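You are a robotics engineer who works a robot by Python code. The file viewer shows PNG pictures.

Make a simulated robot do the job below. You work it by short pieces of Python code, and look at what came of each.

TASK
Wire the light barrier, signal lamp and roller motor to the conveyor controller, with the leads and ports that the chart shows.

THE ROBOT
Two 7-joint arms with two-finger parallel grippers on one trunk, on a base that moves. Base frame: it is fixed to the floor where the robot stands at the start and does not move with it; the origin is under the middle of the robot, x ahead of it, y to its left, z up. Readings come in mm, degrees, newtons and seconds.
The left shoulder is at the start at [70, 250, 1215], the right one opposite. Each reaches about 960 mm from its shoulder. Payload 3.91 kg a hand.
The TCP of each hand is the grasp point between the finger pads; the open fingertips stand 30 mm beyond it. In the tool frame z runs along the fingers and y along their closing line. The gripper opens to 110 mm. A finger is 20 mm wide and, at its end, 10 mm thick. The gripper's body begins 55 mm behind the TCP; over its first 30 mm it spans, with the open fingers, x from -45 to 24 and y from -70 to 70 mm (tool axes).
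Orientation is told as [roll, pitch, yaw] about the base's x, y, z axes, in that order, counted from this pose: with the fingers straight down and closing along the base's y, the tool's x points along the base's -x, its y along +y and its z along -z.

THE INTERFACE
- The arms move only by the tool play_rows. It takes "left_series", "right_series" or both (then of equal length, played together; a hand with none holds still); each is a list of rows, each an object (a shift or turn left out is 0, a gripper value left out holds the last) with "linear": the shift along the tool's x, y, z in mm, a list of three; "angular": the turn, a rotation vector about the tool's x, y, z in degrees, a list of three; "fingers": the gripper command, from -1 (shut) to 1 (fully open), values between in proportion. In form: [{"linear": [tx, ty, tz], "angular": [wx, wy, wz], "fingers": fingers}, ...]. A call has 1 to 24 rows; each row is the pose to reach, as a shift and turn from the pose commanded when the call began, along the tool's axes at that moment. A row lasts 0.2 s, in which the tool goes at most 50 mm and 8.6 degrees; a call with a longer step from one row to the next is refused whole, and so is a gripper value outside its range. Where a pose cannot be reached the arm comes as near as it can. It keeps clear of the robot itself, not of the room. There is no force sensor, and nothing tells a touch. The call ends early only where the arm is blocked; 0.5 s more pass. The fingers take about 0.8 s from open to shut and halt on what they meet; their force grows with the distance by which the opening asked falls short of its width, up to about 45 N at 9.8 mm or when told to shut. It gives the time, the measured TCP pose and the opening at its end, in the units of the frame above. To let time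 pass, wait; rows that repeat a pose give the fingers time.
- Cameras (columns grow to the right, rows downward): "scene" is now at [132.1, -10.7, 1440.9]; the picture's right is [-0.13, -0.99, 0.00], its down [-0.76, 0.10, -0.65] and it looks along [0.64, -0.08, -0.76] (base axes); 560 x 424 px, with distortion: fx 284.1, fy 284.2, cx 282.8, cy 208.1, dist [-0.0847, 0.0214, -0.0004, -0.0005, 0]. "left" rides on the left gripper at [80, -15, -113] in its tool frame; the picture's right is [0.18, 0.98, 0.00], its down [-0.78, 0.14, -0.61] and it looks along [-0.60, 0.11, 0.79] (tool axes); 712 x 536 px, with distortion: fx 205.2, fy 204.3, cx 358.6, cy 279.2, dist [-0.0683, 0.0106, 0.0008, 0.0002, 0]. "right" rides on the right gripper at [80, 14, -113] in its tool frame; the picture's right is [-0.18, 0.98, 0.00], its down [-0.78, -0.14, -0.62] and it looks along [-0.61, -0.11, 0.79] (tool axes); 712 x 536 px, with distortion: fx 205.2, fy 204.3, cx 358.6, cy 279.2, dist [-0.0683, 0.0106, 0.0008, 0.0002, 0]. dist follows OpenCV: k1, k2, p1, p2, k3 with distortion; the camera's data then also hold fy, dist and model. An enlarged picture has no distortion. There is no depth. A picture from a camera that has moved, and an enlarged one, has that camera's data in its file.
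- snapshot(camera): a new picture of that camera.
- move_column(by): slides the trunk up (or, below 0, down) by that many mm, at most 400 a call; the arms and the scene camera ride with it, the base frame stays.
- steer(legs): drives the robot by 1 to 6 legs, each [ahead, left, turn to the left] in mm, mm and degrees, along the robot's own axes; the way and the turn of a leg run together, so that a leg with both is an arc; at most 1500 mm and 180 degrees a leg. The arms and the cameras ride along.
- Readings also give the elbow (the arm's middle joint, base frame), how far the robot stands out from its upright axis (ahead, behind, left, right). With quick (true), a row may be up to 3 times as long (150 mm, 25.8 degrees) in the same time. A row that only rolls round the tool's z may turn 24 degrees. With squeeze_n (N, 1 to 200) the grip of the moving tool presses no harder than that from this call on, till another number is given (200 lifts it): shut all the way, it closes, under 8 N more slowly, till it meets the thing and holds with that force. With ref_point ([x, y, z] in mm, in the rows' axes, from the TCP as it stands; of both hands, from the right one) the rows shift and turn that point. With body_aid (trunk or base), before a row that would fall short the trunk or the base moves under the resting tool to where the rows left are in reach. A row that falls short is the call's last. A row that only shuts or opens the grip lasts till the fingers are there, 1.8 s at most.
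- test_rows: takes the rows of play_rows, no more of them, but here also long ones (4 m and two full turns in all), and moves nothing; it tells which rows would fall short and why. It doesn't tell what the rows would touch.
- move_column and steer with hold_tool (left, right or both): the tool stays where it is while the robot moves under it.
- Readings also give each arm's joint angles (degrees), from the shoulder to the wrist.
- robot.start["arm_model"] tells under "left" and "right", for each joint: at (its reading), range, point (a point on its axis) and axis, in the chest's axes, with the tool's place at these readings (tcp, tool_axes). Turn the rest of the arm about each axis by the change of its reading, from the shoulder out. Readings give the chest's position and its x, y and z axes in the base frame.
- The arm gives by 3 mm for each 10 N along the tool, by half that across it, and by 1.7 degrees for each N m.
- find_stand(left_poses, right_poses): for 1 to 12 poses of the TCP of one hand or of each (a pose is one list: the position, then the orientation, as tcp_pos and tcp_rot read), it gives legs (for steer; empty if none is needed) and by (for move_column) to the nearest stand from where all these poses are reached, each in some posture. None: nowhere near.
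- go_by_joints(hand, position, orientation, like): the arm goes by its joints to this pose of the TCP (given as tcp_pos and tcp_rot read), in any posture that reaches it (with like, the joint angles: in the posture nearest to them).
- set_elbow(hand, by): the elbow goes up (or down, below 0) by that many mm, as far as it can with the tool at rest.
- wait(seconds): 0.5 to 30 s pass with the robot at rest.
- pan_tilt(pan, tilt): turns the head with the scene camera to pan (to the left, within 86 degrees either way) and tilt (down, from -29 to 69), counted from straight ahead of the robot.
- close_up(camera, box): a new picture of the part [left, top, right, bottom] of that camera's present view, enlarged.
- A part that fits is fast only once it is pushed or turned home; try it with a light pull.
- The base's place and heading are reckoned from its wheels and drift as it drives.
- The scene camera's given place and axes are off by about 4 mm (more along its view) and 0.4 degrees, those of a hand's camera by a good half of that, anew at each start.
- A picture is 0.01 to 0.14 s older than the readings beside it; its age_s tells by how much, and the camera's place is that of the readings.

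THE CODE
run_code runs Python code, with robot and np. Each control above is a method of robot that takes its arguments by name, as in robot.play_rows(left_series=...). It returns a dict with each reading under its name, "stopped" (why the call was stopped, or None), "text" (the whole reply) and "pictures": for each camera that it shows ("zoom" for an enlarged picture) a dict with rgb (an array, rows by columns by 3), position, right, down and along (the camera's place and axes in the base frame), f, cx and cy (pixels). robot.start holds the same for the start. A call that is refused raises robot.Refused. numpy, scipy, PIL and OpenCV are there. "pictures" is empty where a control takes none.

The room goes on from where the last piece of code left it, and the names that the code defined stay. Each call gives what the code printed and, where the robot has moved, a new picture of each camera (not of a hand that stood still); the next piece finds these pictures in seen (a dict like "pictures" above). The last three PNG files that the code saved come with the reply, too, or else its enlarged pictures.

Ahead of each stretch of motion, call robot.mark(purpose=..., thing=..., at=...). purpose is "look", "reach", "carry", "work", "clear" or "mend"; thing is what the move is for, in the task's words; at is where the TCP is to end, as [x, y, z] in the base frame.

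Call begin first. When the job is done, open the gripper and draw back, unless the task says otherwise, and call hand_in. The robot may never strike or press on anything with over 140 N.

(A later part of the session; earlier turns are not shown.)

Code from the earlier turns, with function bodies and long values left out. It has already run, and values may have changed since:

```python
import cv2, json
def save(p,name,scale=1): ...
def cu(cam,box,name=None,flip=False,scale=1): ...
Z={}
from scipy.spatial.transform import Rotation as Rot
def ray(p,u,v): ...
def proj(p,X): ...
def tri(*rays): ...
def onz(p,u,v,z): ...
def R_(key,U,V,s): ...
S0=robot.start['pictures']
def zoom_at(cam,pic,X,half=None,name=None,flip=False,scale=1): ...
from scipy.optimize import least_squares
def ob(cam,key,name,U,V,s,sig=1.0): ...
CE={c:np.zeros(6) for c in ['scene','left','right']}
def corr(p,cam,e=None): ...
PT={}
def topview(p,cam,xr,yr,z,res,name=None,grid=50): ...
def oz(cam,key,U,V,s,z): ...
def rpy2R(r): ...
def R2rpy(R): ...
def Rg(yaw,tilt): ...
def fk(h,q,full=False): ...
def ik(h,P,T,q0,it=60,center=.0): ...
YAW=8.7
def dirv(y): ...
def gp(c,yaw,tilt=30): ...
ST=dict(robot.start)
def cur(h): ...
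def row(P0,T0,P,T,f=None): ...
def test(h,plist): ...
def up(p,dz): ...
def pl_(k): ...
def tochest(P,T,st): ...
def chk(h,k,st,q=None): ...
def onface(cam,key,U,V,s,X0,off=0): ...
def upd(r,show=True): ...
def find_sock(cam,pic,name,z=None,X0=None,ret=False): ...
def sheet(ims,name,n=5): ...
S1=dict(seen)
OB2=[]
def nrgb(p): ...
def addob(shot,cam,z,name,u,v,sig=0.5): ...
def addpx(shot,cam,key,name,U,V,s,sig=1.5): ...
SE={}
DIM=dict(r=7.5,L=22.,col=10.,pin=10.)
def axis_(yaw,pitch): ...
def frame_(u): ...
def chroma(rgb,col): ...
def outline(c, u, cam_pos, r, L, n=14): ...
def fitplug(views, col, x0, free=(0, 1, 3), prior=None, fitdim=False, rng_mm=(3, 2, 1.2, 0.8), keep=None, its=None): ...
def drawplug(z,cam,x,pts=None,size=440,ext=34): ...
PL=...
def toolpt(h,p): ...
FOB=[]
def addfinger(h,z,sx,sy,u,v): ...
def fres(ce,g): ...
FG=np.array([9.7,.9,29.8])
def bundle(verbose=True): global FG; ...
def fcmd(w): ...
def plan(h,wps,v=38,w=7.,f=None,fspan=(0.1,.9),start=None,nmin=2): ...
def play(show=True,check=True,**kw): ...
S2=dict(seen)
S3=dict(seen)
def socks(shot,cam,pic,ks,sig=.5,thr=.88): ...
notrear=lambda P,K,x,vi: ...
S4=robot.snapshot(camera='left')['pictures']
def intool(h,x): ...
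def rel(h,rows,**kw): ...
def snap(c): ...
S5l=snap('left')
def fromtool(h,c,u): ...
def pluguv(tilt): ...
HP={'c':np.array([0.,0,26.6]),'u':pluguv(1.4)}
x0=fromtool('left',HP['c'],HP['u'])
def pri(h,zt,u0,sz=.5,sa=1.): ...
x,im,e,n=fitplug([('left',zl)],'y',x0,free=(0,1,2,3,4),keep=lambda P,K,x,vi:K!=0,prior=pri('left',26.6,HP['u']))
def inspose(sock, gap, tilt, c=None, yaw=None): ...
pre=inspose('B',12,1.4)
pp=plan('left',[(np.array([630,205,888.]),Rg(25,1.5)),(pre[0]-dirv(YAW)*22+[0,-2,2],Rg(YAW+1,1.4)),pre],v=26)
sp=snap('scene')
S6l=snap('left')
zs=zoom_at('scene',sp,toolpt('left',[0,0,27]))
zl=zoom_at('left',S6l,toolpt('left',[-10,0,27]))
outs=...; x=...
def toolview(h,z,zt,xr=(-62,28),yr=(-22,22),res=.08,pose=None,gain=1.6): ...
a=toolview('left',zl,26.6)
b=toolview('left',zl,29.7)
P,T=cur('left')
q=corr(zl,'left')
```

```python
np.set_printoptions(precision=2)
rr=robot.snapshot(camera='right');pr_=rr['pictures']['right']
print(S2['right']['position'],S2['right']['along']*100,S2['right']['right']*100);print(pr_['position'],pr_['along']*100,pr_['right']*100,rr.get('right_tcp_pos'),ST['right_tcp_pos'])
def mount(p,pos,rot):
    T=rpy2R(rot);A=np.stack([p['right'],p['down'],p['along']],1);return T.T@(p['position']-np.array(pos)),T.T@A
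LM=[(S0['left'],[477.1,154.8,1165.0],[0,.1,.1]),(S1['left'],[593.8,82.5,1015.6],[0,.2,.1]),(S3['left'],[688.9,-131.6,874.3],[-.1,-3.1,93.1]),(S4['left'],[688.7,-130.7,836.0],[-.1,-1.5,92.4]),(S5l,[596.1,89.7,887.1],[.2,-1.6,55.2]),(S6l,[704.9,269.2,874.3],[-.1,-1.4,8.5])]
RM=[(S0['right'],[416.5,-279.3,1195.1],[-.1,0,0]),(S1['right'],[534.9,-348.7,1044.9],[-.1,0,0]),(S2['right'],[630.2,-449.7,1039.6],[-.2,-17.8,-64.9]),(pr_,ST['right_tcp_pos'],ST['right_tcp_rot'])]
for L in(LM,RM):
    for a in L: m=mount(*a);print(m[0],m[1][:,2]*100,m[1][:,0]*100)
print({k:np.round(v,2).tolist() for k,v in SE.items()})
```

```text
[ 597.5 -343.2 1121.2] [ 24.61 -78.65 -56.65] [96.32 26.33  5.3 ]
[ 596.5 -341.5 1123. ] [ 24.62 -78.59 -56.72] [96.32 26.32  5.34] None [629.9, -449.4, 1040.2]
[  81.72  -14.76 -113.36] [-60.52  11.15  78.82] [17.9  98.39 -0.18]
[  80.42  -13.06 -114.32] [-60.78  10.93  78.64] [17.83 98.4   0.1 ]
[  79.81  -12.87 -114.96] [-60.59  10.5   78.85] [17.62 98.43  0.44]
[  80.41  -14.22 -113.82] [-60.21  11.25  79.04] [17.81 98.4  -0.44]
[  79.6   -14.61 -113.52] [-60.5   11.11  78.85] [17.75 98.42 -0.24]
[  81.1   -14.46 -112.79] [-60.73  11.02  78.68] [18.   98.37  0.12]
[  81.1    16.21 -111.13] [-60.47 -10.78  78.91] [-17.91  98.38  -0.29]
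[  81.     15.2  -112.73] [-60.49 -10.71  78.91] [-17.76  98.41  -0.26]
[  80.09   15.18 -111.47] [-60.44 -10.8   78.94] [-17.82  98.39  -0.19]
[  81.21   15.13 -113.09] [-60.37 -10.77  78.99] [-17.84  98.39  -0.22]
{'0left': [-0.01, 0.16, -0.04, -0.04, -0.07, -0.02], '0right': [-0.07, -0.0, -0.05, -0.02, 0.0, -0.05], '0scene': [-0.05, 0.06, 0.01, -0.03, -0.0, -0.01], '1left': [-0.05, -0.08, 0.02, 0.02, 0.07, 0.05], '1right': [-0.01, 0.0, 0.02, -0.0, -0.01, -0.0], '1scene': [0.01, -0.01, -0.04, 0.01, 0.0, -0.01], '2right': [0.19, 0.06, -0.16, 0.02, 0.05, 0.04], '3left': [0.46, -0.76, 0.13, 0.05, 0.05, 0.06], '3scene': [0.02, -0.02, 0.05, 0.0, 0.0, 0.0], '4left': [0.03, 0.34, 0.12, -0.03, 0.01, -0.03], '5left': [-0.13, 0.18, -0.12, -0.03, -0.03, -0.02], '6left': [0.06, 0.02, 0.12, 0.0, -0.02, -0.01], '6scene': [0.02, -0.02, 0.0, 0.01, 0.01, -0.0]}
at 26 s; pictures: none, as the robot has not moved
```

```python
def orth(A): U_,_,Vt=np.linalg.svd(A);return U_@Vt
MT={'left':(np.array([80.2,-14.5,-113.]),orth(np.mean([mount(*a)[1] for a in LM],0))),'right':(np.array([80.2,14.5,-113.]),orth(np.mean([mount(*a)[1] for a in RM],0)))}
def fuse(p,h,pos=None,rot=None):
    if h=='scene' or p.get('fused'): return p
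    pos=np.array(ST[h+'_tcp_pos'] if pos is None else pos,float);T=rpy2R(ST[h+'_tcp_rot'] if rot is None else rot)
    q=dict(p);A=orth(np.stack([p['right'],p['down'],p['along']],1)+T@MT[h][1]);T=A@MT[h][1].T
    q['position']=.33*p['position']+.67*(pos+T@MT[h][0]);q['right'],q['down'],q['along']=A.T;q['fused']=True;return q
def toolpose(p,h,se=None):
    A=orth(np.stack([p['right'],p['down'],p['along']],1));pos=np.array(p['position'])
    if se is not None: pos=pos+A@se[:3];A=A@Rot.from_rotvec(np.radians(se[3:])).as_matrix()
    T=A@MT[h][1].T;return pos-T@MT[h][0],T
RD={'0left':LM[0],'1left':LM[1],'3left':LM[2],'4left':LM[3],'5left':LM[4],'6left':LM[5],'0right':RM[0],'1right':RM[1],'2right':RM[2]}
OB2=[(sh,c,fuse(p,c,*RD[sh][1:]) if sh in RD else p,n,u,v,sg) for sh,c,p,n,u,v,sg in OB2]
FOB=[(h,MT[h][1].T,-MT[h][1].T@MT[h][0],f,c,sx,sy,w,uv) for h,M,t,f,c,sx,sy,w,uv in FOB]
def addfinger(h,z,sx,sy,u,v): FOB.append((h,MT[h][1].T,-MT[h][1].T@MT[h][0],z['f'],np.array([z['cx'],z['cy']]),sx,sy,ST[h+'_grip_width']/2,np.array([u,v],float)))
P,T=cur('left');q=corr(zl,'left')
for sy,(tx,ty) in[(1,(11.2,6.0)),(-1,(11.2,-8.8))]:
    addfinger('left',zl,1,sy,*proj(q,P+T@[tx,ty,29.7]))
_cu=cu
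def cu(cam,box,name=None,flip=False,scale=1): return fuse(_cu(cam,box,name,flip,scale),cam)
def snap(c): return fuse(robot.snapshot(camera=c)['pictures'][c],c)
zl=fuse(zl,'left');S6l=fuse(S6l,'left')
s=bundle();print(np.round(fres(CE,FG),1).tolist())
print({k:np.round(v,2).tolist() for k,v in SE.items()})
Pt,Tt=toolpose(zl,'left',SE['6left']);print('tool',Pt,R2rpy(Tt),'B in tool',Tt.T@(PT['B']-Pt))
a=toolview('left',zl,26.6,pose=toolpose(zl,'left'));b=toolview('left',zl,(Tt.T@(PT['B']-Pt))[2],pose=toolpose(zl,'left'))
sheet([a,b],'a.png')
```

```text
rms 0.38 yaw 8.66 pitch 49.99 sdA [0.53 0.41 0.68] drift [-1.17, 0.57, 0.01] finger [ 9.71  0.86 29.8 ]
scene [0.19, 0.37, 2.83, -0.01, 0.19, -0.45] sd [1.07, 1.95, 0.79, 0.15, 0.09, 0.06]
left [1.79, 0.81, -1.58, -0.23, -0.22, 0.15] sd [0.21, 0.4, 0.57, 0.1, 0.06, 0.06]
right [-1.88, 0.13, 1.57, -0.17, 0.26, 0.11] sd [0.25, 0.39, 0.58, 0.1, 0.07, 0.06]
{'A': [742.0, 326.4, 845.2], 'B': [749.5, 277.0, 845.2], 'C': [757.1, 227.6, 845.2], 'D': [764.6, 178.2, 845.2], 'E': [772.1, 128.7, 845.2], 'F': [779.7, 79.3, 845.2], 'L': [813.8, -142.9, 845.2], 'LB': [706.1, 558.3, 845.7], 'M': [840.7, -320.6, 845.3]}
[0.5, -0.6, -0.3, 0.2, -0.3, 0.6, 0.2, 0.4, -0.0, 0.4, -0.5, -0.3, 0.2, -0.1, -0.3, -0.2, 0.3, -0.1, -0.2, -0.1, 0.0, -0.1, 0.0]
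{'0left': [-0.15, 0.03, -0.14, 0.0, -0.04, 0.0], '0right': [0.08, -0.03, 0.02, -0.01, 0.01, -0.03], '0scene': [-0.07, 0.01, 0.06, -0.0, -0.01, -0.01], '1left': [0.15, 0.11, -0.24, -0.04, 0.05, 0.06], '1right': [-0.01, 0.03, -0.04, -0.01, 0.02, 0.01], '1scene': [0.01, 0.01, -0.07, 0.0, 0.0, -0.01], '2right': [0.12, 0.06, -0.07, 0.0, 0.03, 0.03], '3left': [0.07, -0.09, 0.03, 0.01, 0.01, 0.01], '3scene': [0.03, -0.0, 0.04, -0.0, 0.0, -0.0], '4left': [0.09, 0.04, 0.11, -0.01, 0.02, -0.0], '5left': [-0.2, 0.1, -0.17, -0.02, -0.05, -0.01], '6left': [-0.02, -0.37, 0.47, 0.06, -0.02, -0.02], '6scene': [0.03, -0.01, -0.01, 0.0, 0.01, -0.0]}
tool [704.59 269.07 873.57] [-0.17 -1.42  8.55] B in tool [-44.92   1.25  29.51]
at 26 s; pictures: a.png
```

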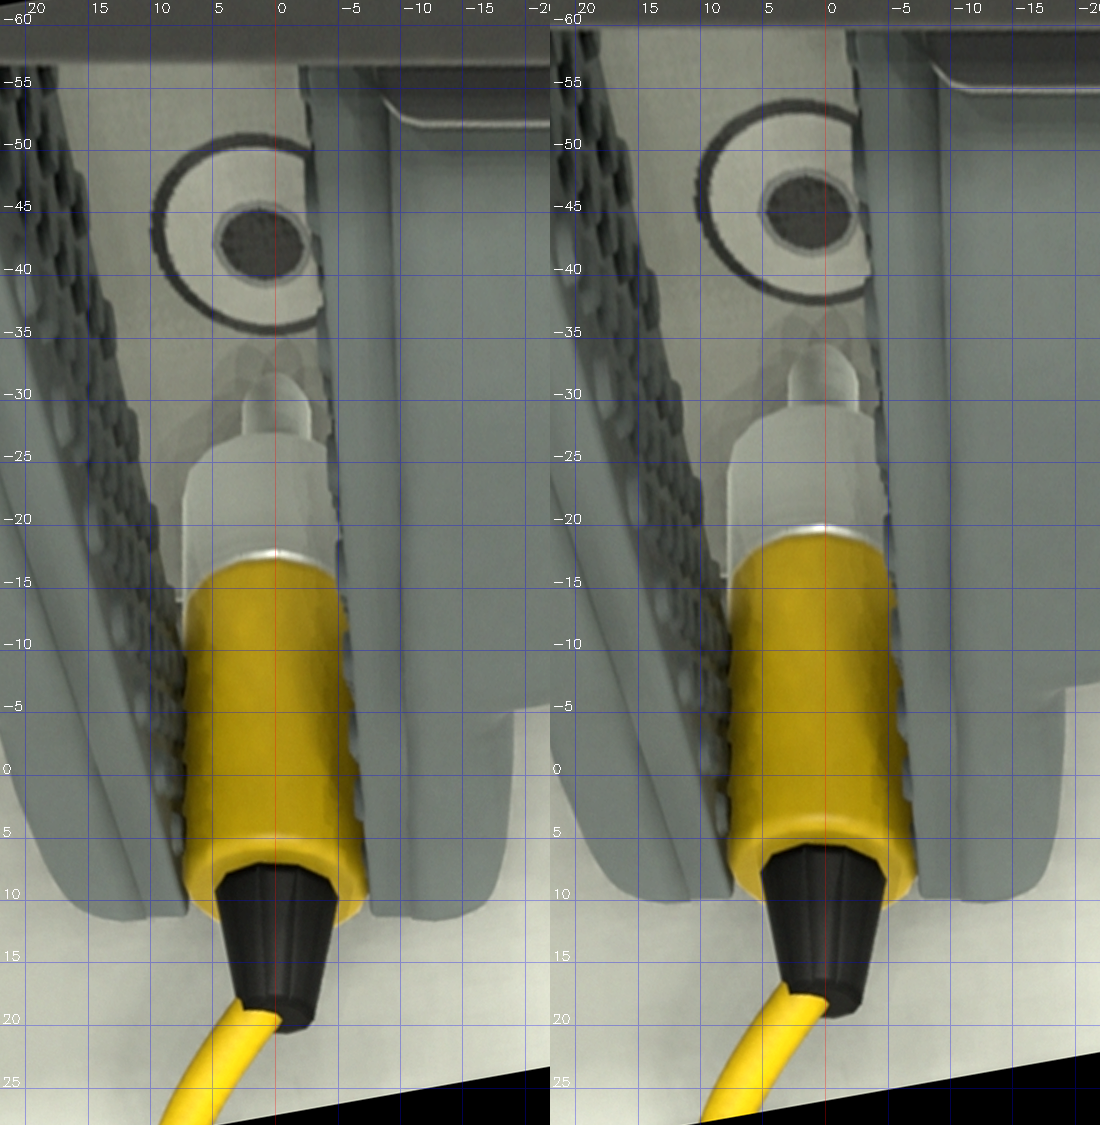

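```python
robot.mark(purpose='work',thing='push the yellow plug into port B',at=[728,274,871])
def along(h,steps,side=0,upz=0,n_al=2,yaw=None,f=None):
    # rows along the socket axis; side/upz are taken up in the first n_al rows
    P,T=cur(h);y=YAW if yaw is None else yaw;rows=[]
    for i,d in enumerate(steps):
        a=min(1,(i+1)/n_al);w=dirv(y)*d+dirv(y+90)*side*a+np.array([0,0,upz*a]);rows.append({'linear':(T.T@w).tolist()})
    return rows
r=rel('left',along('left',[3,7,10,12.5,15,17.5],1.3,-2.4))
pl=snap('left');zl=zoom_at('left',pl,toolpt('left',[-12,0,27]));tp=toolpose(zl,'left');print('B in tool',tp[1].T@(PT['B']-tp[0]))
a1=toolview('left',zl,26.6,pose=tp);sheet([a,a1],'a.png')
```

```text
t 27.3 stopped None | L [720.9, 272.7, 871.3] [0.0, -1.3, 8.5] 13.4 | R [629.8, -449.0, 1039.5] [-0.2, -17.8, -64.9] 109.6
B in tool [-28.73   0.18  27.38]
at 28 s; pictures: scene, left, a.png
```

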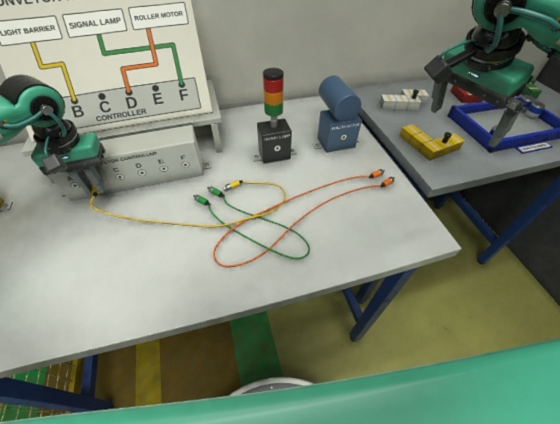

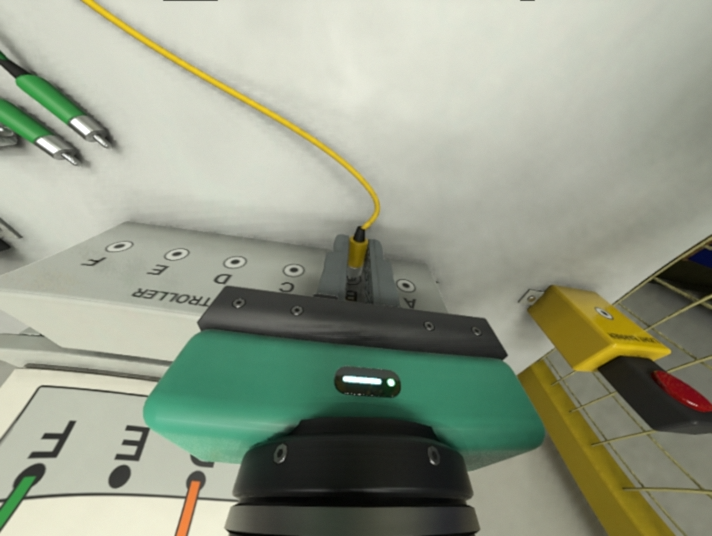

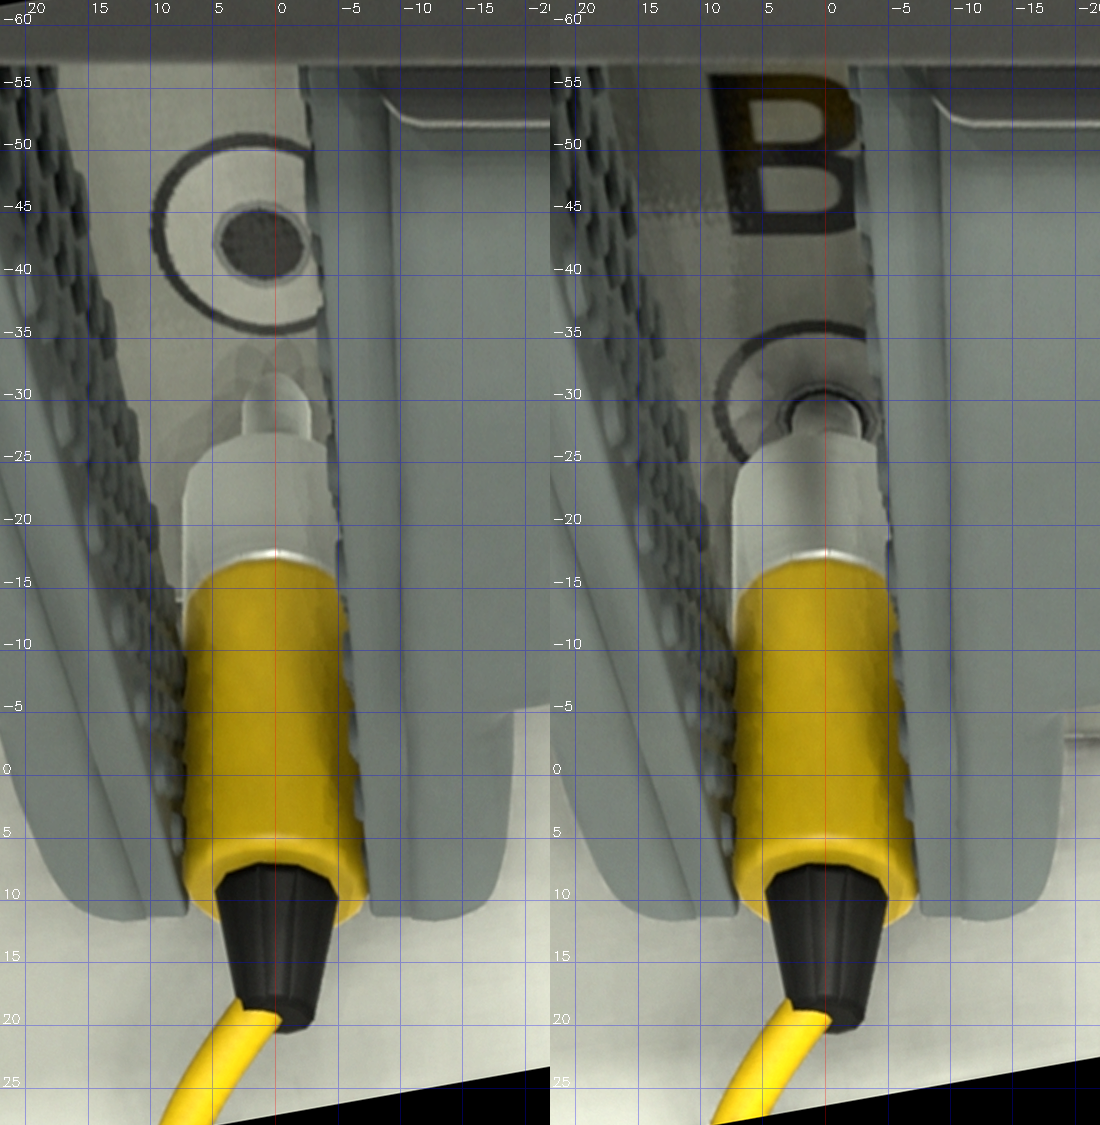

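```python
def locate(h,pic,ks,sock,verbose=True):
    # tool position from the sockets in view (translation only, with the reading as a prior)
    fs=[]
    for k in ks:
        try:f=find_sock(h,pic,k)
        except Exception: continue
        if f['ncc']>.88 and 3.1<f['rad']<3.9: fs.append((k,f))
    def res(e):
        return np.r_[np.concatenate([(proj(corr(f['z'],h,CE[h]+e),PT[k])-[f['u'],f['v']])/.6 for k,f in fs]+[[]]),e/[.4,.4,.4,.07,.07,.07]]
    e=least_squares(res,np.zeros(6)).x;P,T=toolpose(pic,h,e);v=T.T@(PT[sock]-P)
    if verbose:print('used',[k for k,_ in fs],'tool',P,R2rpy(T),sock,'in tool',v)
    return P,T,v
locate('left',pl,'CDEF','B')
r=rel('left',along('left',[2.5,5,7,8.5,9.5,10]))
pl=snap('left');locate('left',pl,'CDEF','B');zl=zoom_at('left',pl,toolpt('left',[-12,0,27]))
a2=toolview('left',zl,26.6,pose=toolpose(zl,'left'));sheet([a1,a2],'a.png')
```

```text
used ['C', 'D', 'E', 'F'] tool [720.22 272.61 872.17] [-0.11 -1.27  8.49] B in tool [-29.05   0.06  27.64]
t 28.8 stopped None | L [727.3, 274.7, 871.2] [-0.1, -0.8, 8.5] 13.4 | R [629.6, -449.2, 1039.5] [-0.2, -17.8, -64.9] 109.6
used ['C', 'D', 'E', 'F'] tool [727.14 273.75 872.28] [-0.18 -0.81  8.44] B in tool [-22.26   0.02  27.41]
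at 29 s; pictures: scene, left, a.png
```

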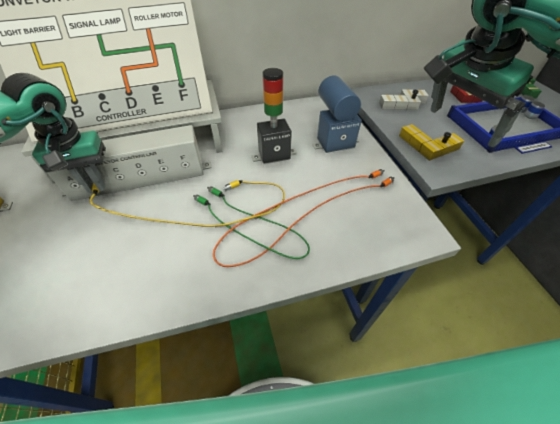

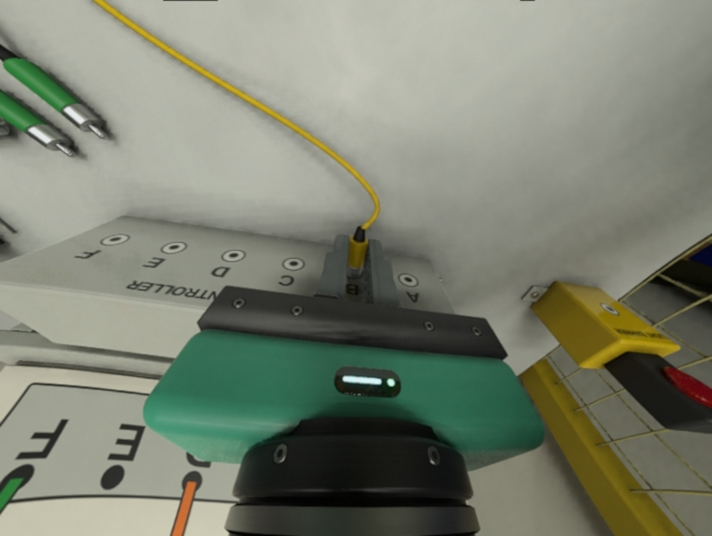

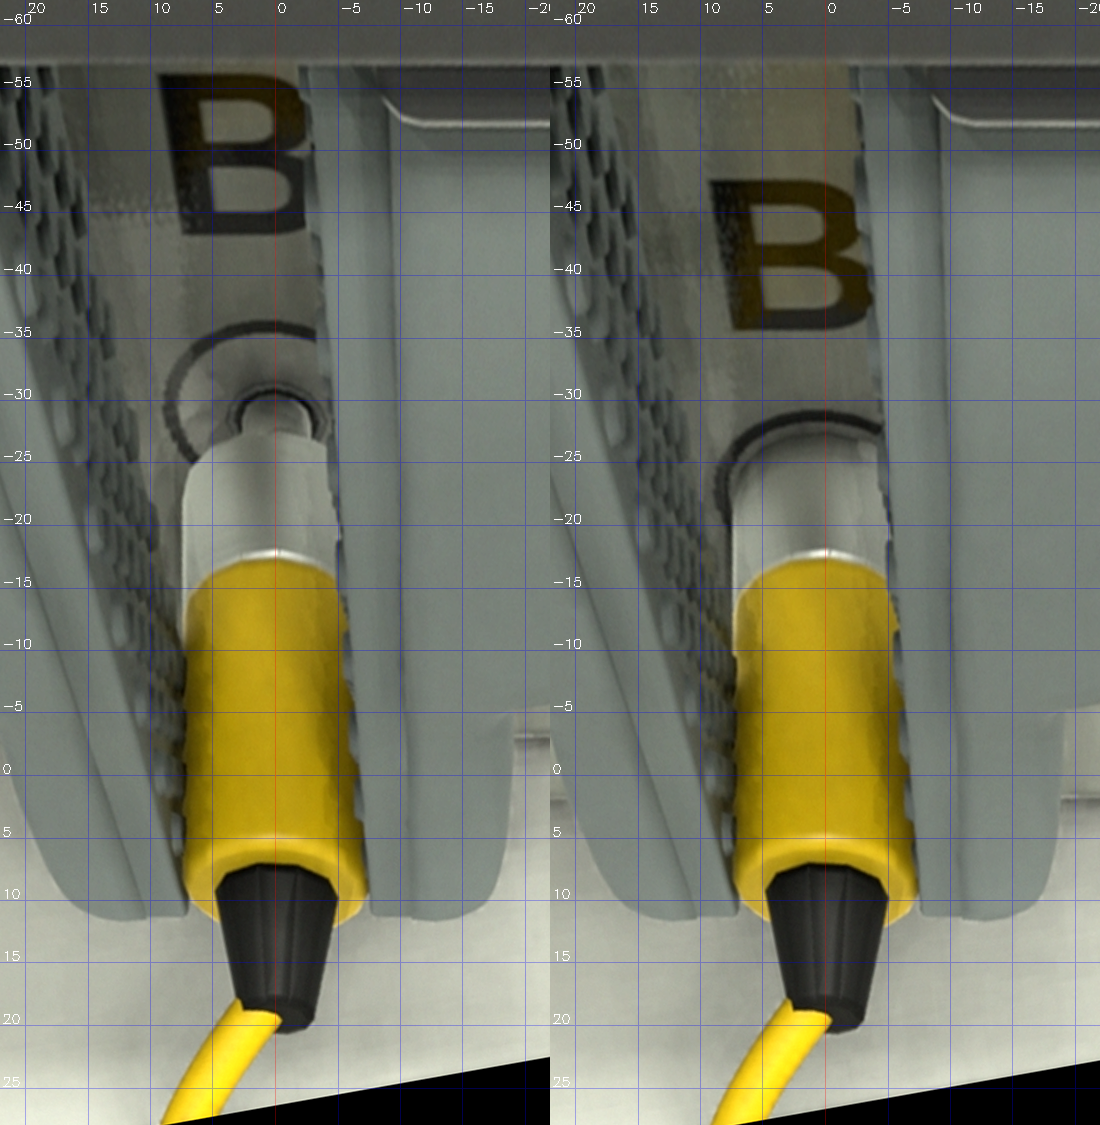

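```python
def look(h,ks,sock,zt=26.6,xr=(-55,25)):
    p=snap(h);v=locate(h,p,ks,sock)[2];z=zoom_at(h,p,toolpt(h,[-12,0,zt]));return toolview(h,z,zt,xr=xr,yr=(-16,16),pose=toolpose(z,h))
i0=look('left','CDEF','B')
r=rel('left',along('left',[.8,1.5]));i1=look('left','CDEF','B')
r=rel('left',along('left',[-2,-4,-5.3,-6]));i2=look('left','CDEF','B')
sheet([i0,i1,i2],'a.png')
```

```text
used ['C', 'D', 'E', 'F'] tool [727.14 273.75 872.28] [-0.18 -0.81  8.44] B in tool [-22.26   0.02  27.41]
t 29.4 stopped None | L [727.5, 274.7, 871.4] [0.0, -0.6, 8.4] 13.4 | R [628.9, -450.2, 1040.6] [-0.1, -17.8, -64.9] 109.6
used ['C', 'D', 'E', 'F'] tool [727.27 273.8  872.44] [-0.17 -0.54  8.37] B in tool [-22.25   0.01  27.47]
t 30.3 stopped None | L [727.2, 274.6, 871.1] [-0.1, -1.2, 8.5] 13.4 | R [629.1, -449.6, 1041.2] [-0.2, -17.8, -64.9] 109.6
used ['C', 'D', 'E', 'F'] tool [727.01 273.71 872.05] [-0.2  -1.24  8.45] B in tool [-22.19   0.04  27.35]
at 31 s; pictures: scene, a.png
```

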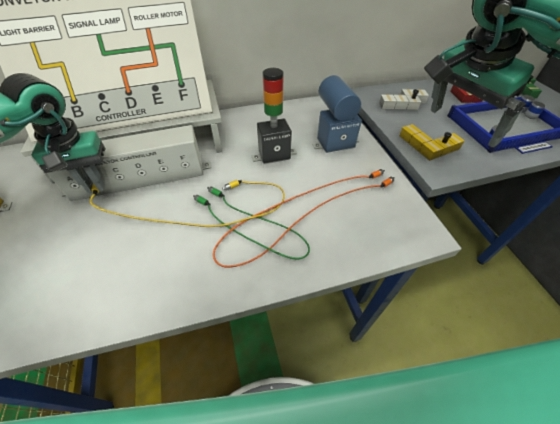

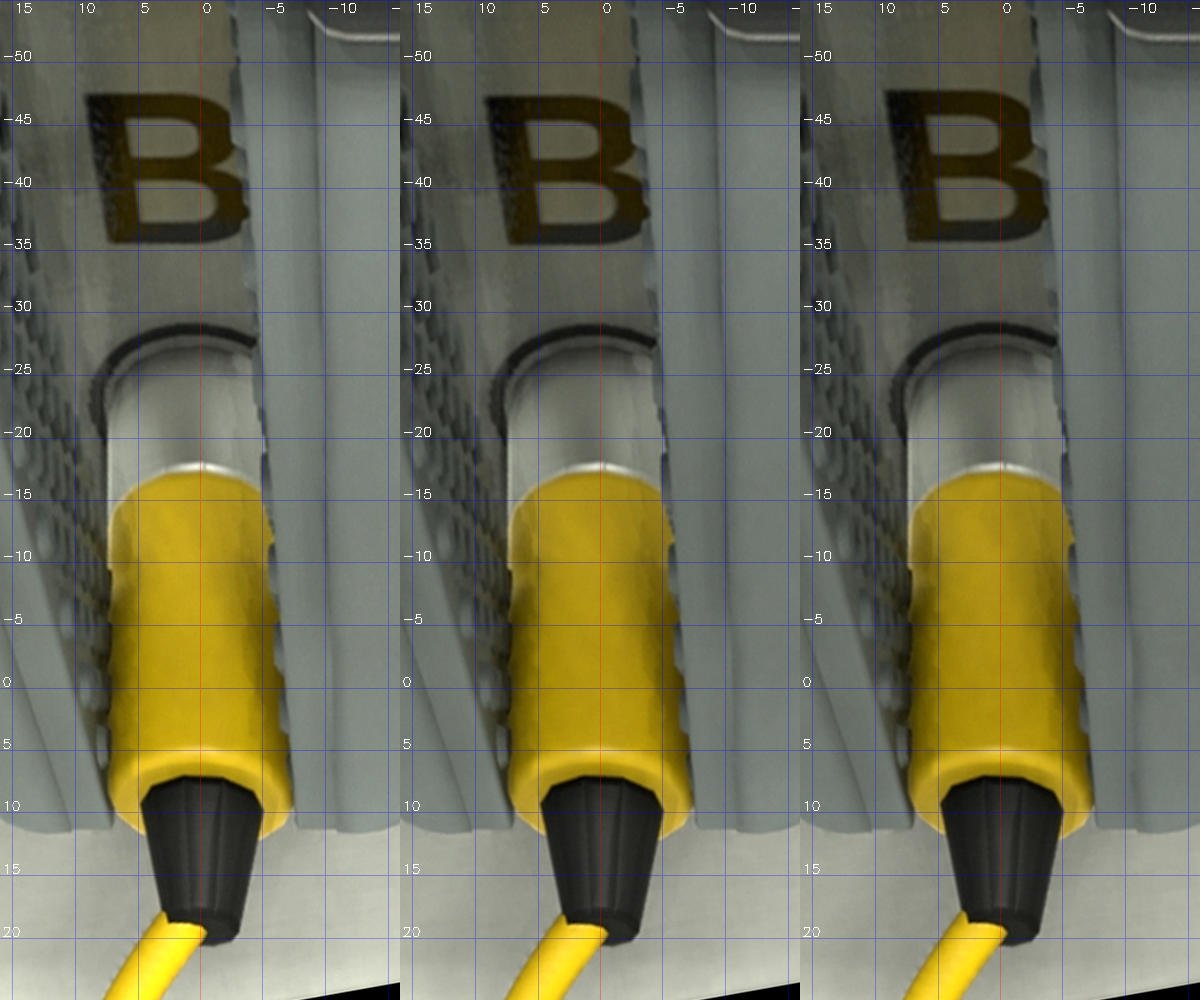

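```python
robot.mark(purpose='work',thing='light pull on the yellow plug in port B',at=[727,274,871])
r=rel('left',along('left',[-.9,-1.6]));i3=look('left','CDEF','B')
sheet([i1,i2,i3],'a.png')
```

```text
t 31.3 stopped None | L [727.0, 274.6, 870.9] [-0.1, -1.6, 8.5] 13.4 | R [629.2, -449.6, 1041.2] [-0.2, -17.8, -64.9] 109.6
used ['C', 'D', 'E', 'F'] tool [726.75 273.68 871.91] [-0.2  -1.64  8.48] B in tool [-22.26   0.02  27.38]
at 32 s; pictures: scene, a.png
```

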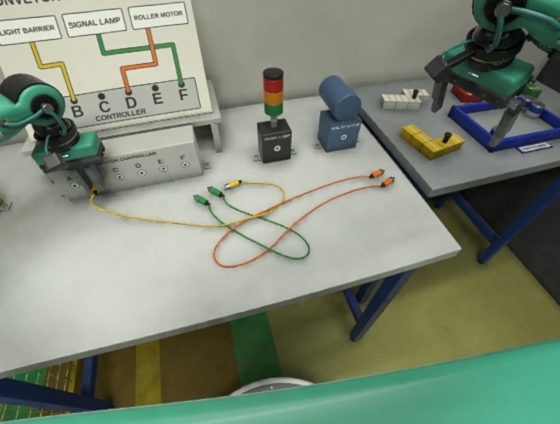

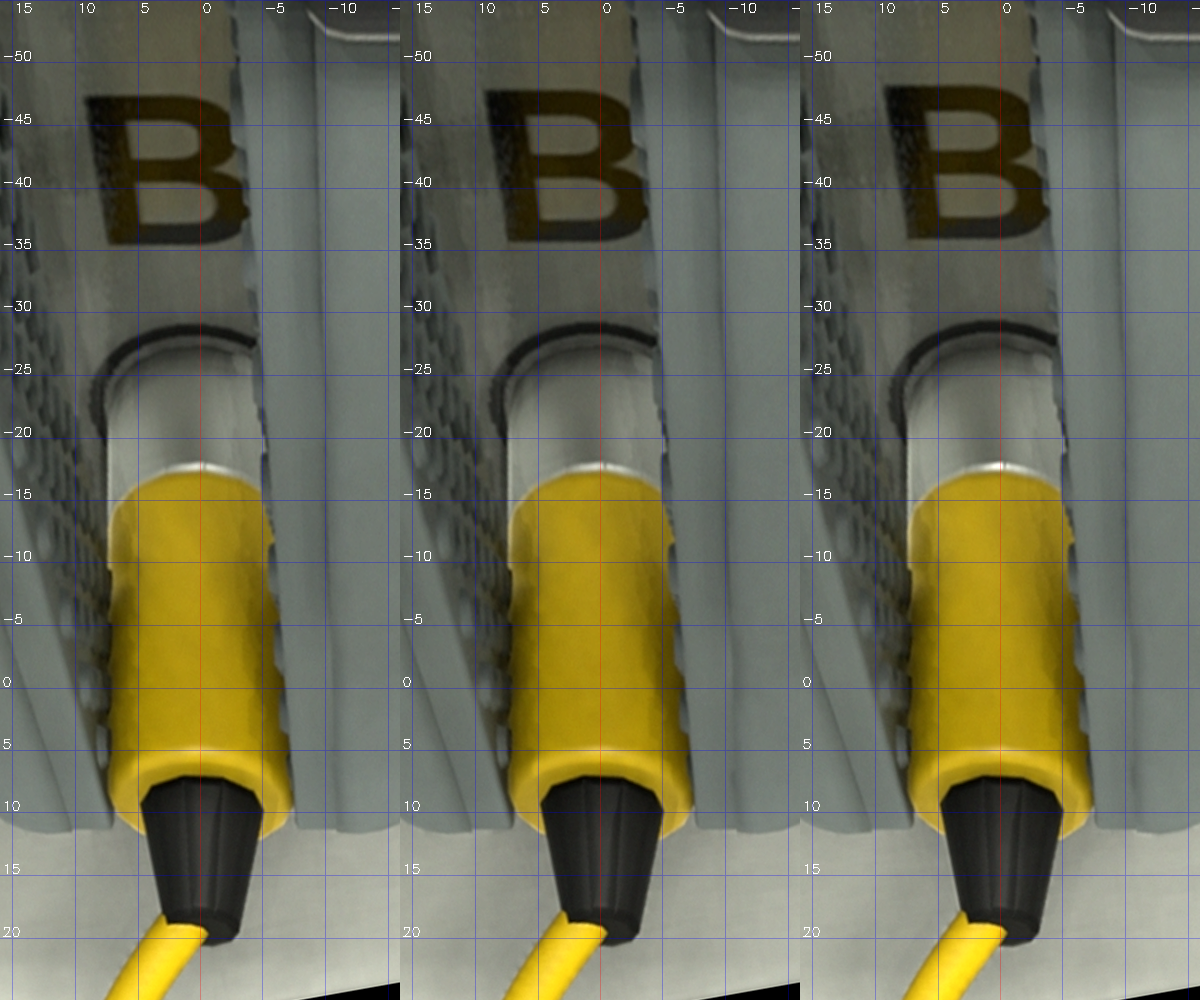

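```python
sp=snap('scene');pl=snap('left')
Z['t']=cu('scene',[170,150,320,262]);topview(Z['t'],'scene',(520,820),(-220,120),805,.35,'b.png')
def guess(z,cam,col,near,rad=30):
    q=corr(z,cam);ch=chroma(z['rgb'],col);cc=proj(q,near);sc_=np.linalg.norm(proj(q,np.array(near)+q['right'])-cc)
    m=(ch>12).astype(np.uint8);k=int(sc_*8)|1;m=cv2.morphologyEx(m,cv2.MORPH_OPEN,cv2.getStructuringElement(cv2.MORPH_ELLIPSE,(k,k)))
    n,lab,st,ce=cv2.connectedComponentsWithStats(m);i=1+np.argmin(np.linalg.norm(ce[1:]-cc,axis=1));return onz(q,*ce[i],807.6)
ZA=807.6
def measure(k,cams,near=None,yaw=None,free=(0,1,3),name='a.png'):
    near=PL[k][:3] if near is None else near;pics={c:snap(c) for c in cams}
    c0=guess(zoom_at(cams[0],pics[cams[0]],near),cams[0],k[0].lower(),near)
    vs=[(c,zoom_at(c,pics[c],c0)) for c in cams]
    x,im,e,n=fitplug(vs,k[0].lower(),[c0[0],c0[1],ZA,PL[k][3] if yaw is None else yaw,0],free=free,keep=notrear);print(k,np.round(x[:5],2).tolist(),round(e,2),n);PL[k]=x[:5];return im
ims=measure('G1',['scene','left'],[688,45,807],free=(0,1,2,3))+measure('G2',['scene','left'],[722,15,807],free=(0,1,2,3))+measure('Y1',['scene'],[738,-35,807],110)
sheet(ims,'a.png',5)
```

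```text
G1 [694.8, 41.0, 806.53, 50.24, 0.0] 0.14 [42, 30]
G2 [717.42, 9.62, 806.52, 50.7, 0.0] 0.16 [42, 40]
Y1 [739.22, -29.62, 807.6, 115.47, 0.0] 0.18 [40]
at 32 s; pictures: b.png
```

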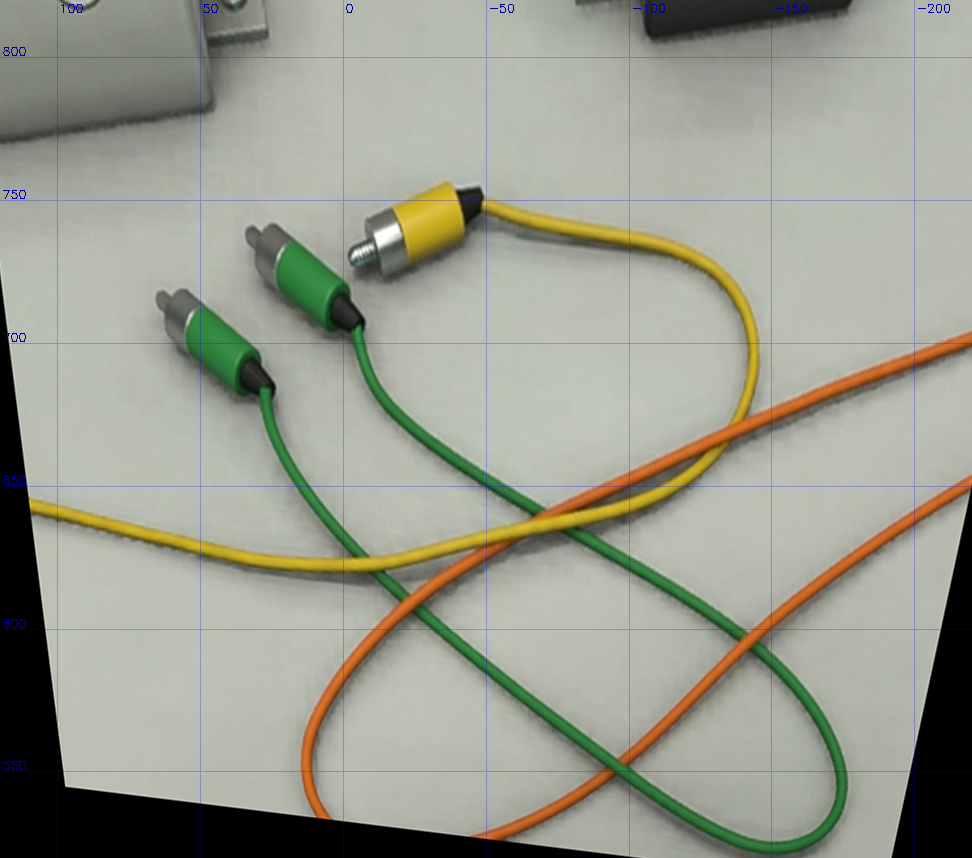

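```python
def release(h,w=30):
    r=rel(h,[{'linear':(cur(h)[1].T@(dirv(YAW)*1.0)).tolist(),'fingers':fcmd(w)},{'linear':(cur(h)[1].T@(dirv(YAW)*1.0)).tolist(),'fingers':fcmd(w)}])
robot.mark(purpose='clear',thing='yellow plug in port B',at=[715,265,915])
release('left')
robot.mark(purpose='reach',thing='plug of the green lead',at=[695,41,832])
P,T=cur('left')
hov=(np.array([694.5,40.5,868.]),Rg(50.2,2))
pp=plan('left',[(P+[-3,0,28],T),(np.array([690,200,925.]),Rg(18,2)),(np.array([688,70,905.]),Rg(45,2)),hov],v=34);print(len(pp))
r=play(left=pp)
ims=measure('G1',['left'])
sp=snap('scene');zoom_at('scene',sp,PT['B']-dirv(YAW)*20,name='b.png',scale=1.5);sheet(ims,'a.png')
print(toolpose(snap('left'),'left')[0])
```

```text
t 32.0 stopped None | L [726.3, 273.9, 871.0] [0.0, -1.2, 8.5] 30.3 | R [629.1, -449.5, 1041.3] [-0.2, -17.8, -64.9] 109.6
11
t 35.3 stopped None | L [693.0, 41.4, 870.9] [-0.1, -2.1, 50.1] 30.3 | R [630.7, -450.2, 1040.4] [-0.2, -17.8, -64.9] 109.6
G1 [694.1, 42.18, 807.6, 49.72, 0.0] 0.03 [42]
[693.3   41.41 870.71]
at 35 s; pictures: scene, left, b.png, a.png
```

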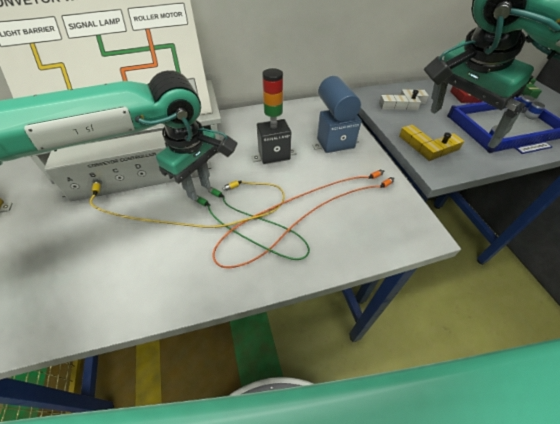

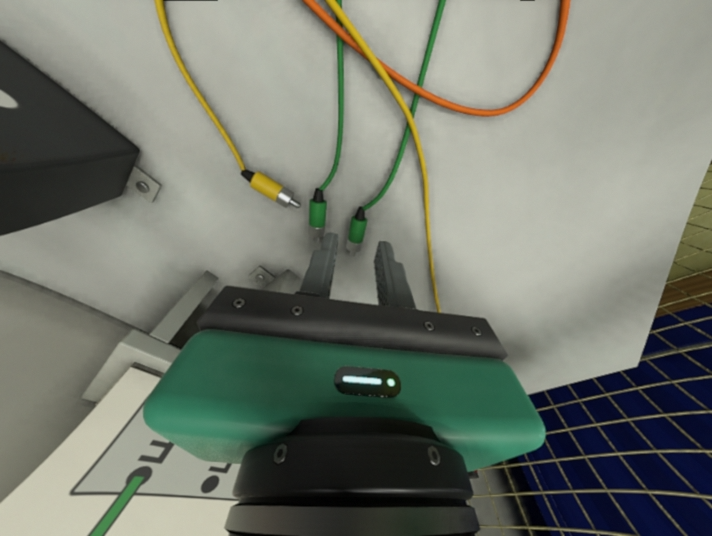

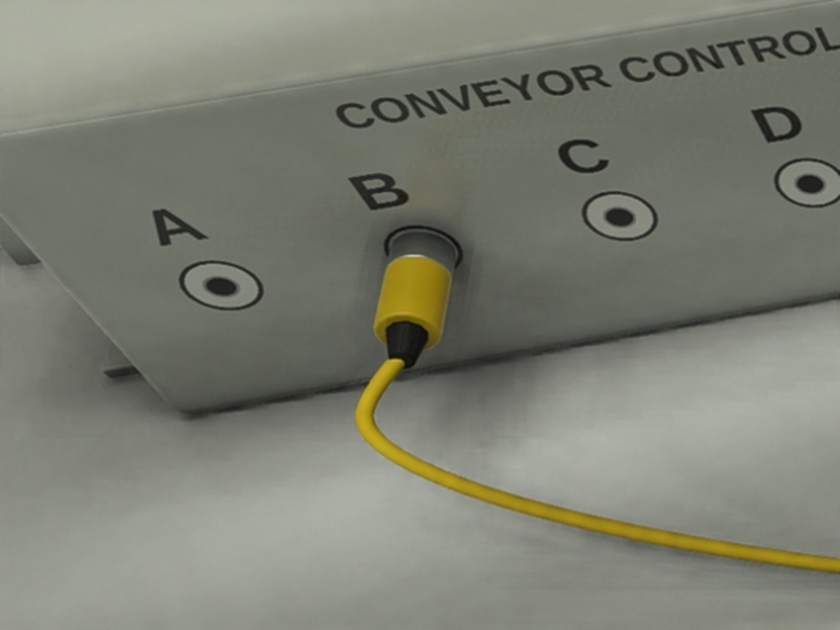

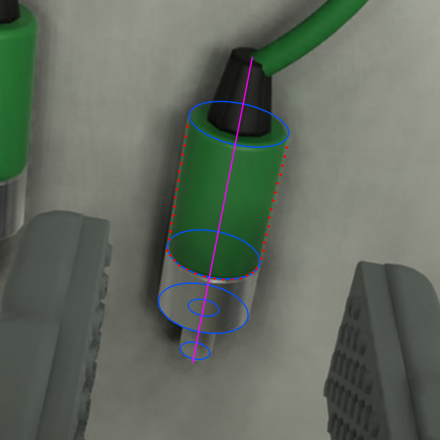

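```python
_cache={}
def cur(h):
    key=(tuple(ST[h+'_tcp_pos']),tuple(ST[h+'_tcp_rot']))
    if _cache.get(h,(None,))[0]!=key: _cache[h]=(key,toolpose(snap(h),h))
    P,T=_cache[h][1];return P.copy(),T.copy()
GR={}
def grasp(h,k,tilt,back=0.,clear=2.,yaw=None,v=14):
    x=PL[k];yw=x[3] if yaw is None else yaw;T=Rg(yw,tilt);t=np.radians(tilt)
    zt=ZA-7.5+clear+30*np.cos(t)+10*abs(np.sin(t))
    c=np.array([x[0],x[1],ZA])-dirv(yw)*back;P=c-T[:,2]*(zt-ZA)/np.cos(t)
    pp=plan(h,[(P,T)],v=v);pp.append((P,T,-1.));r=play(**{h:pp})
    Pn,Tn=cur(h);cc=Tn.T@(np.array([x[0],x[1],ZA])-Pn);print('target',P,'got',Pn,R2rpy(Tn),'plug in tool',cc)
    GR[h]=dict(k=k,c=np.array([cc[0],0,cc[2]]),tilt=-R2rpy(Tn)[1])
    z=zoom_at(h,snap(h),toolpt(h,[-10,0,cc[2]]));GR[h]['im']=toolview(h,z,cc[2],xr=(-55,25),yr=(-16,16),pose=toolpose(z,h));return GR[h]['im']
save(grasp('left','G1',2),'a.png')
```

```text
t 37.0 stopped None | L [696.0, 39.1, 830.8] [0.0, -2.0, 49.6] 13.4 | R [630.7, -450.2, 1040.3] [-0.2, -17.8, -64.9] 109.6
target [693.54  41.51 832.43] got [695.76  39.42 830.8 ] [-0.   -2.02 49.6 ] plug in tool [-0.21  3.05 23.22]
at 37 s; pictures: scene, left, a.png
```

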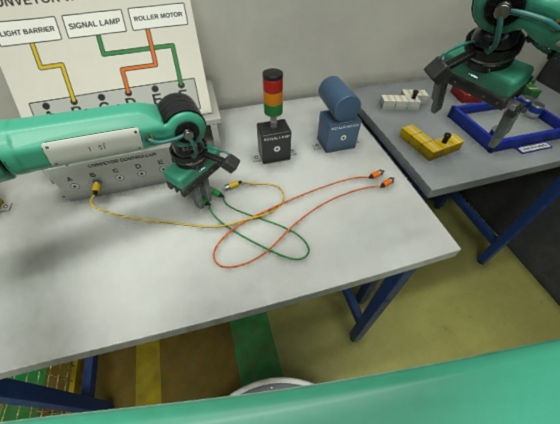

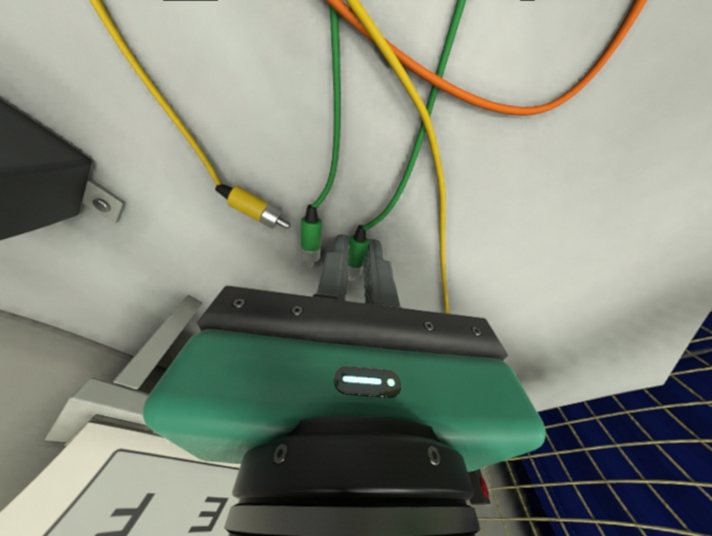

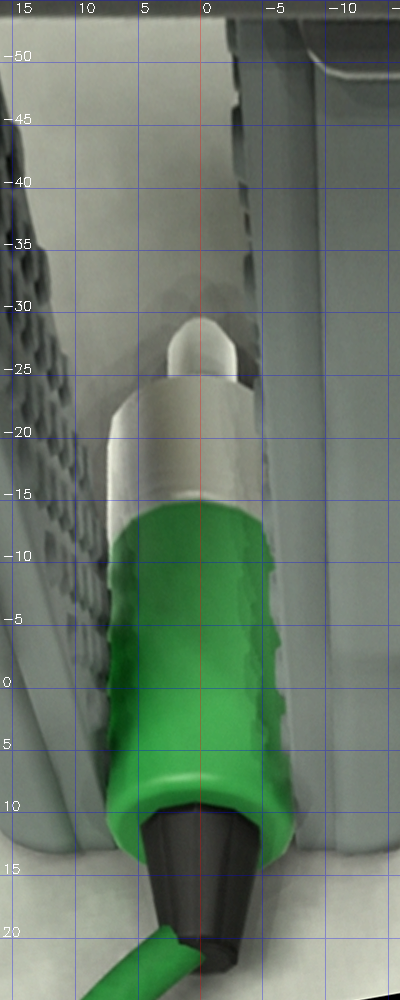

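```python
robot.mark(purpose='carry',thing='plug of the green lead to port F',at=[758,76,870])
DIM['pin']=10.2
GR['left']['c']=np.array([1.1,0,24.3])
def prepose(h,sock,gap): return inspose(sock,gap,GR[h]['tilt'],c=GR[h]['c'])
def align(h,sock,ks,name='a.png',addshot=None):
    p=snap(h)
    if addshot: socks(addshot,h,p,ks,.8);bundle(False)
    P,T,v=locate(h,p,ks,sock);c=GR[h]['c'];u=pluguv(GR[h]['tilt'])
    tip=P+T@(c+u*(DIM['L']/2+DIM['col']+DIM['pin']));d=PT[sock]-tip
    out=np.array([d@dirv(YAW),d@dirv(YAW+90),d[2]]);print('gap, left, up',out,'plug pitch',np.degrees(np.arcsin((T@u)[2])))
    z=zoom_at(h,p,P+T@(c+u*20));im=planeview(h,z);save(im,name);return out,im
def planeview(h,z,xr=(-58,26),yr=(-16,16),res=.08,gain=1.6):
    # view on the plane through the plug's axis (tool frame turned by the tilt); origin at the body's centre
    P,T=toolpose(z,h);Rr=Rot.from_euler('y',GR[h]['tilt'],degrees=True).as_matrix()
    if abs((Rr@[-1,0,0])@pluguv(GR[h]['tilt'])-1)>1e-6: Rr=Rr.T
    return toolview(h,z,0,xr=xr,yr=yr,res=res,pose=(P+T@GR[h]['c'],T@Rr),gain=gain)
pre=prepose('left','F',10);P,T=cur('left')
pp=plan('left',[(P+[2,2,22],Rg(45,2)),(pre[0]-dirv(YAW)*14+[0,-3,-1],Rg(YAW+5,2)),pre],v=20);print(len(pp),pre[0])
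r=play(left=pp)
o,imF=align('left','F','CDE',addshot='7left')
```

```text
9 [739.29  73.13 869.51]
t 39.3 stopped None | L [738.0, 75.3, 868.9] [-0.1, -1.8, 9.0] 13.4 | R [630.6, -450.0, 1040.5] [-0.2, -17.8, -64.9] 109.6
7left C [-0.29, -0.27] 0.92 3.5 True
7left D [-0.37, -0.15] 0.92 3.49 True
7left E [0.82, -0.43] 0.74 4.17 False
used ['C', 'D'] tool [738.22  75.1  869.15] [-0.09 -1.8   8.94] F in tool [-40.8   -2.17  25.22]
gap, left, up [10.82 -2.12  0.52] plug pitch -0.2117796922084686
at 39 s; pictures: scene, left, a.png
```

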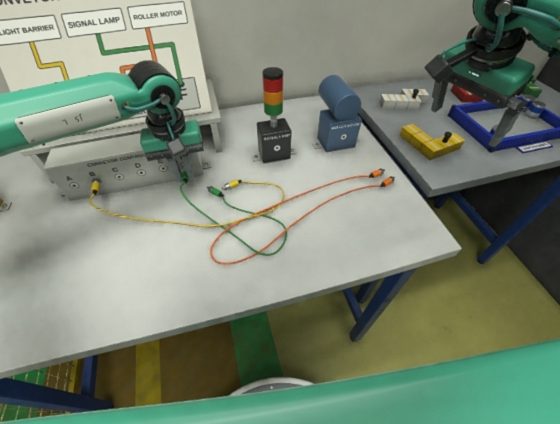

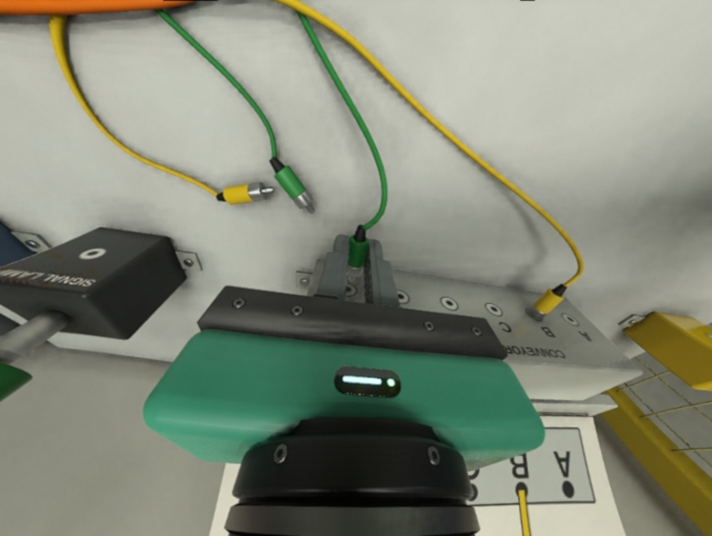

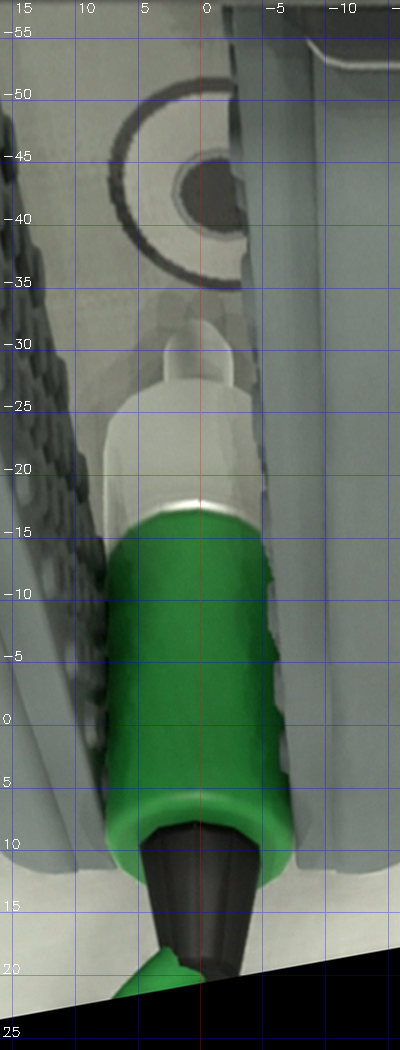

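```python
robot.mark(purpose='work',thing='push the green plug into port F',at=[759,76,870])
r=rel('left',along('left',[3,6.5,9.5,12,14.3],-2.05,.5))
o,im1=align('left','F','CD');sheet([imF,im1],'a.png')
```

```text
t 40.8 stopped None | L [751.7, 75.4, 869.2] [-0.1, -1.6, 8.9] 13.4 | R [630.6, -450.2, 1040.4] [-0.2, -17.8, -64.9] 109.6
used ['C', 'D'] tool [751.56  75.06 869.13] [-0.15 -1.72  8.9 ] F in tool [-27.68  -0.01  24.74]
gap, left, up [-2.32 -0.02  0.59] plug pitch -0.29583414539787745
at 41 s; pictures: scene, left, a.png
```

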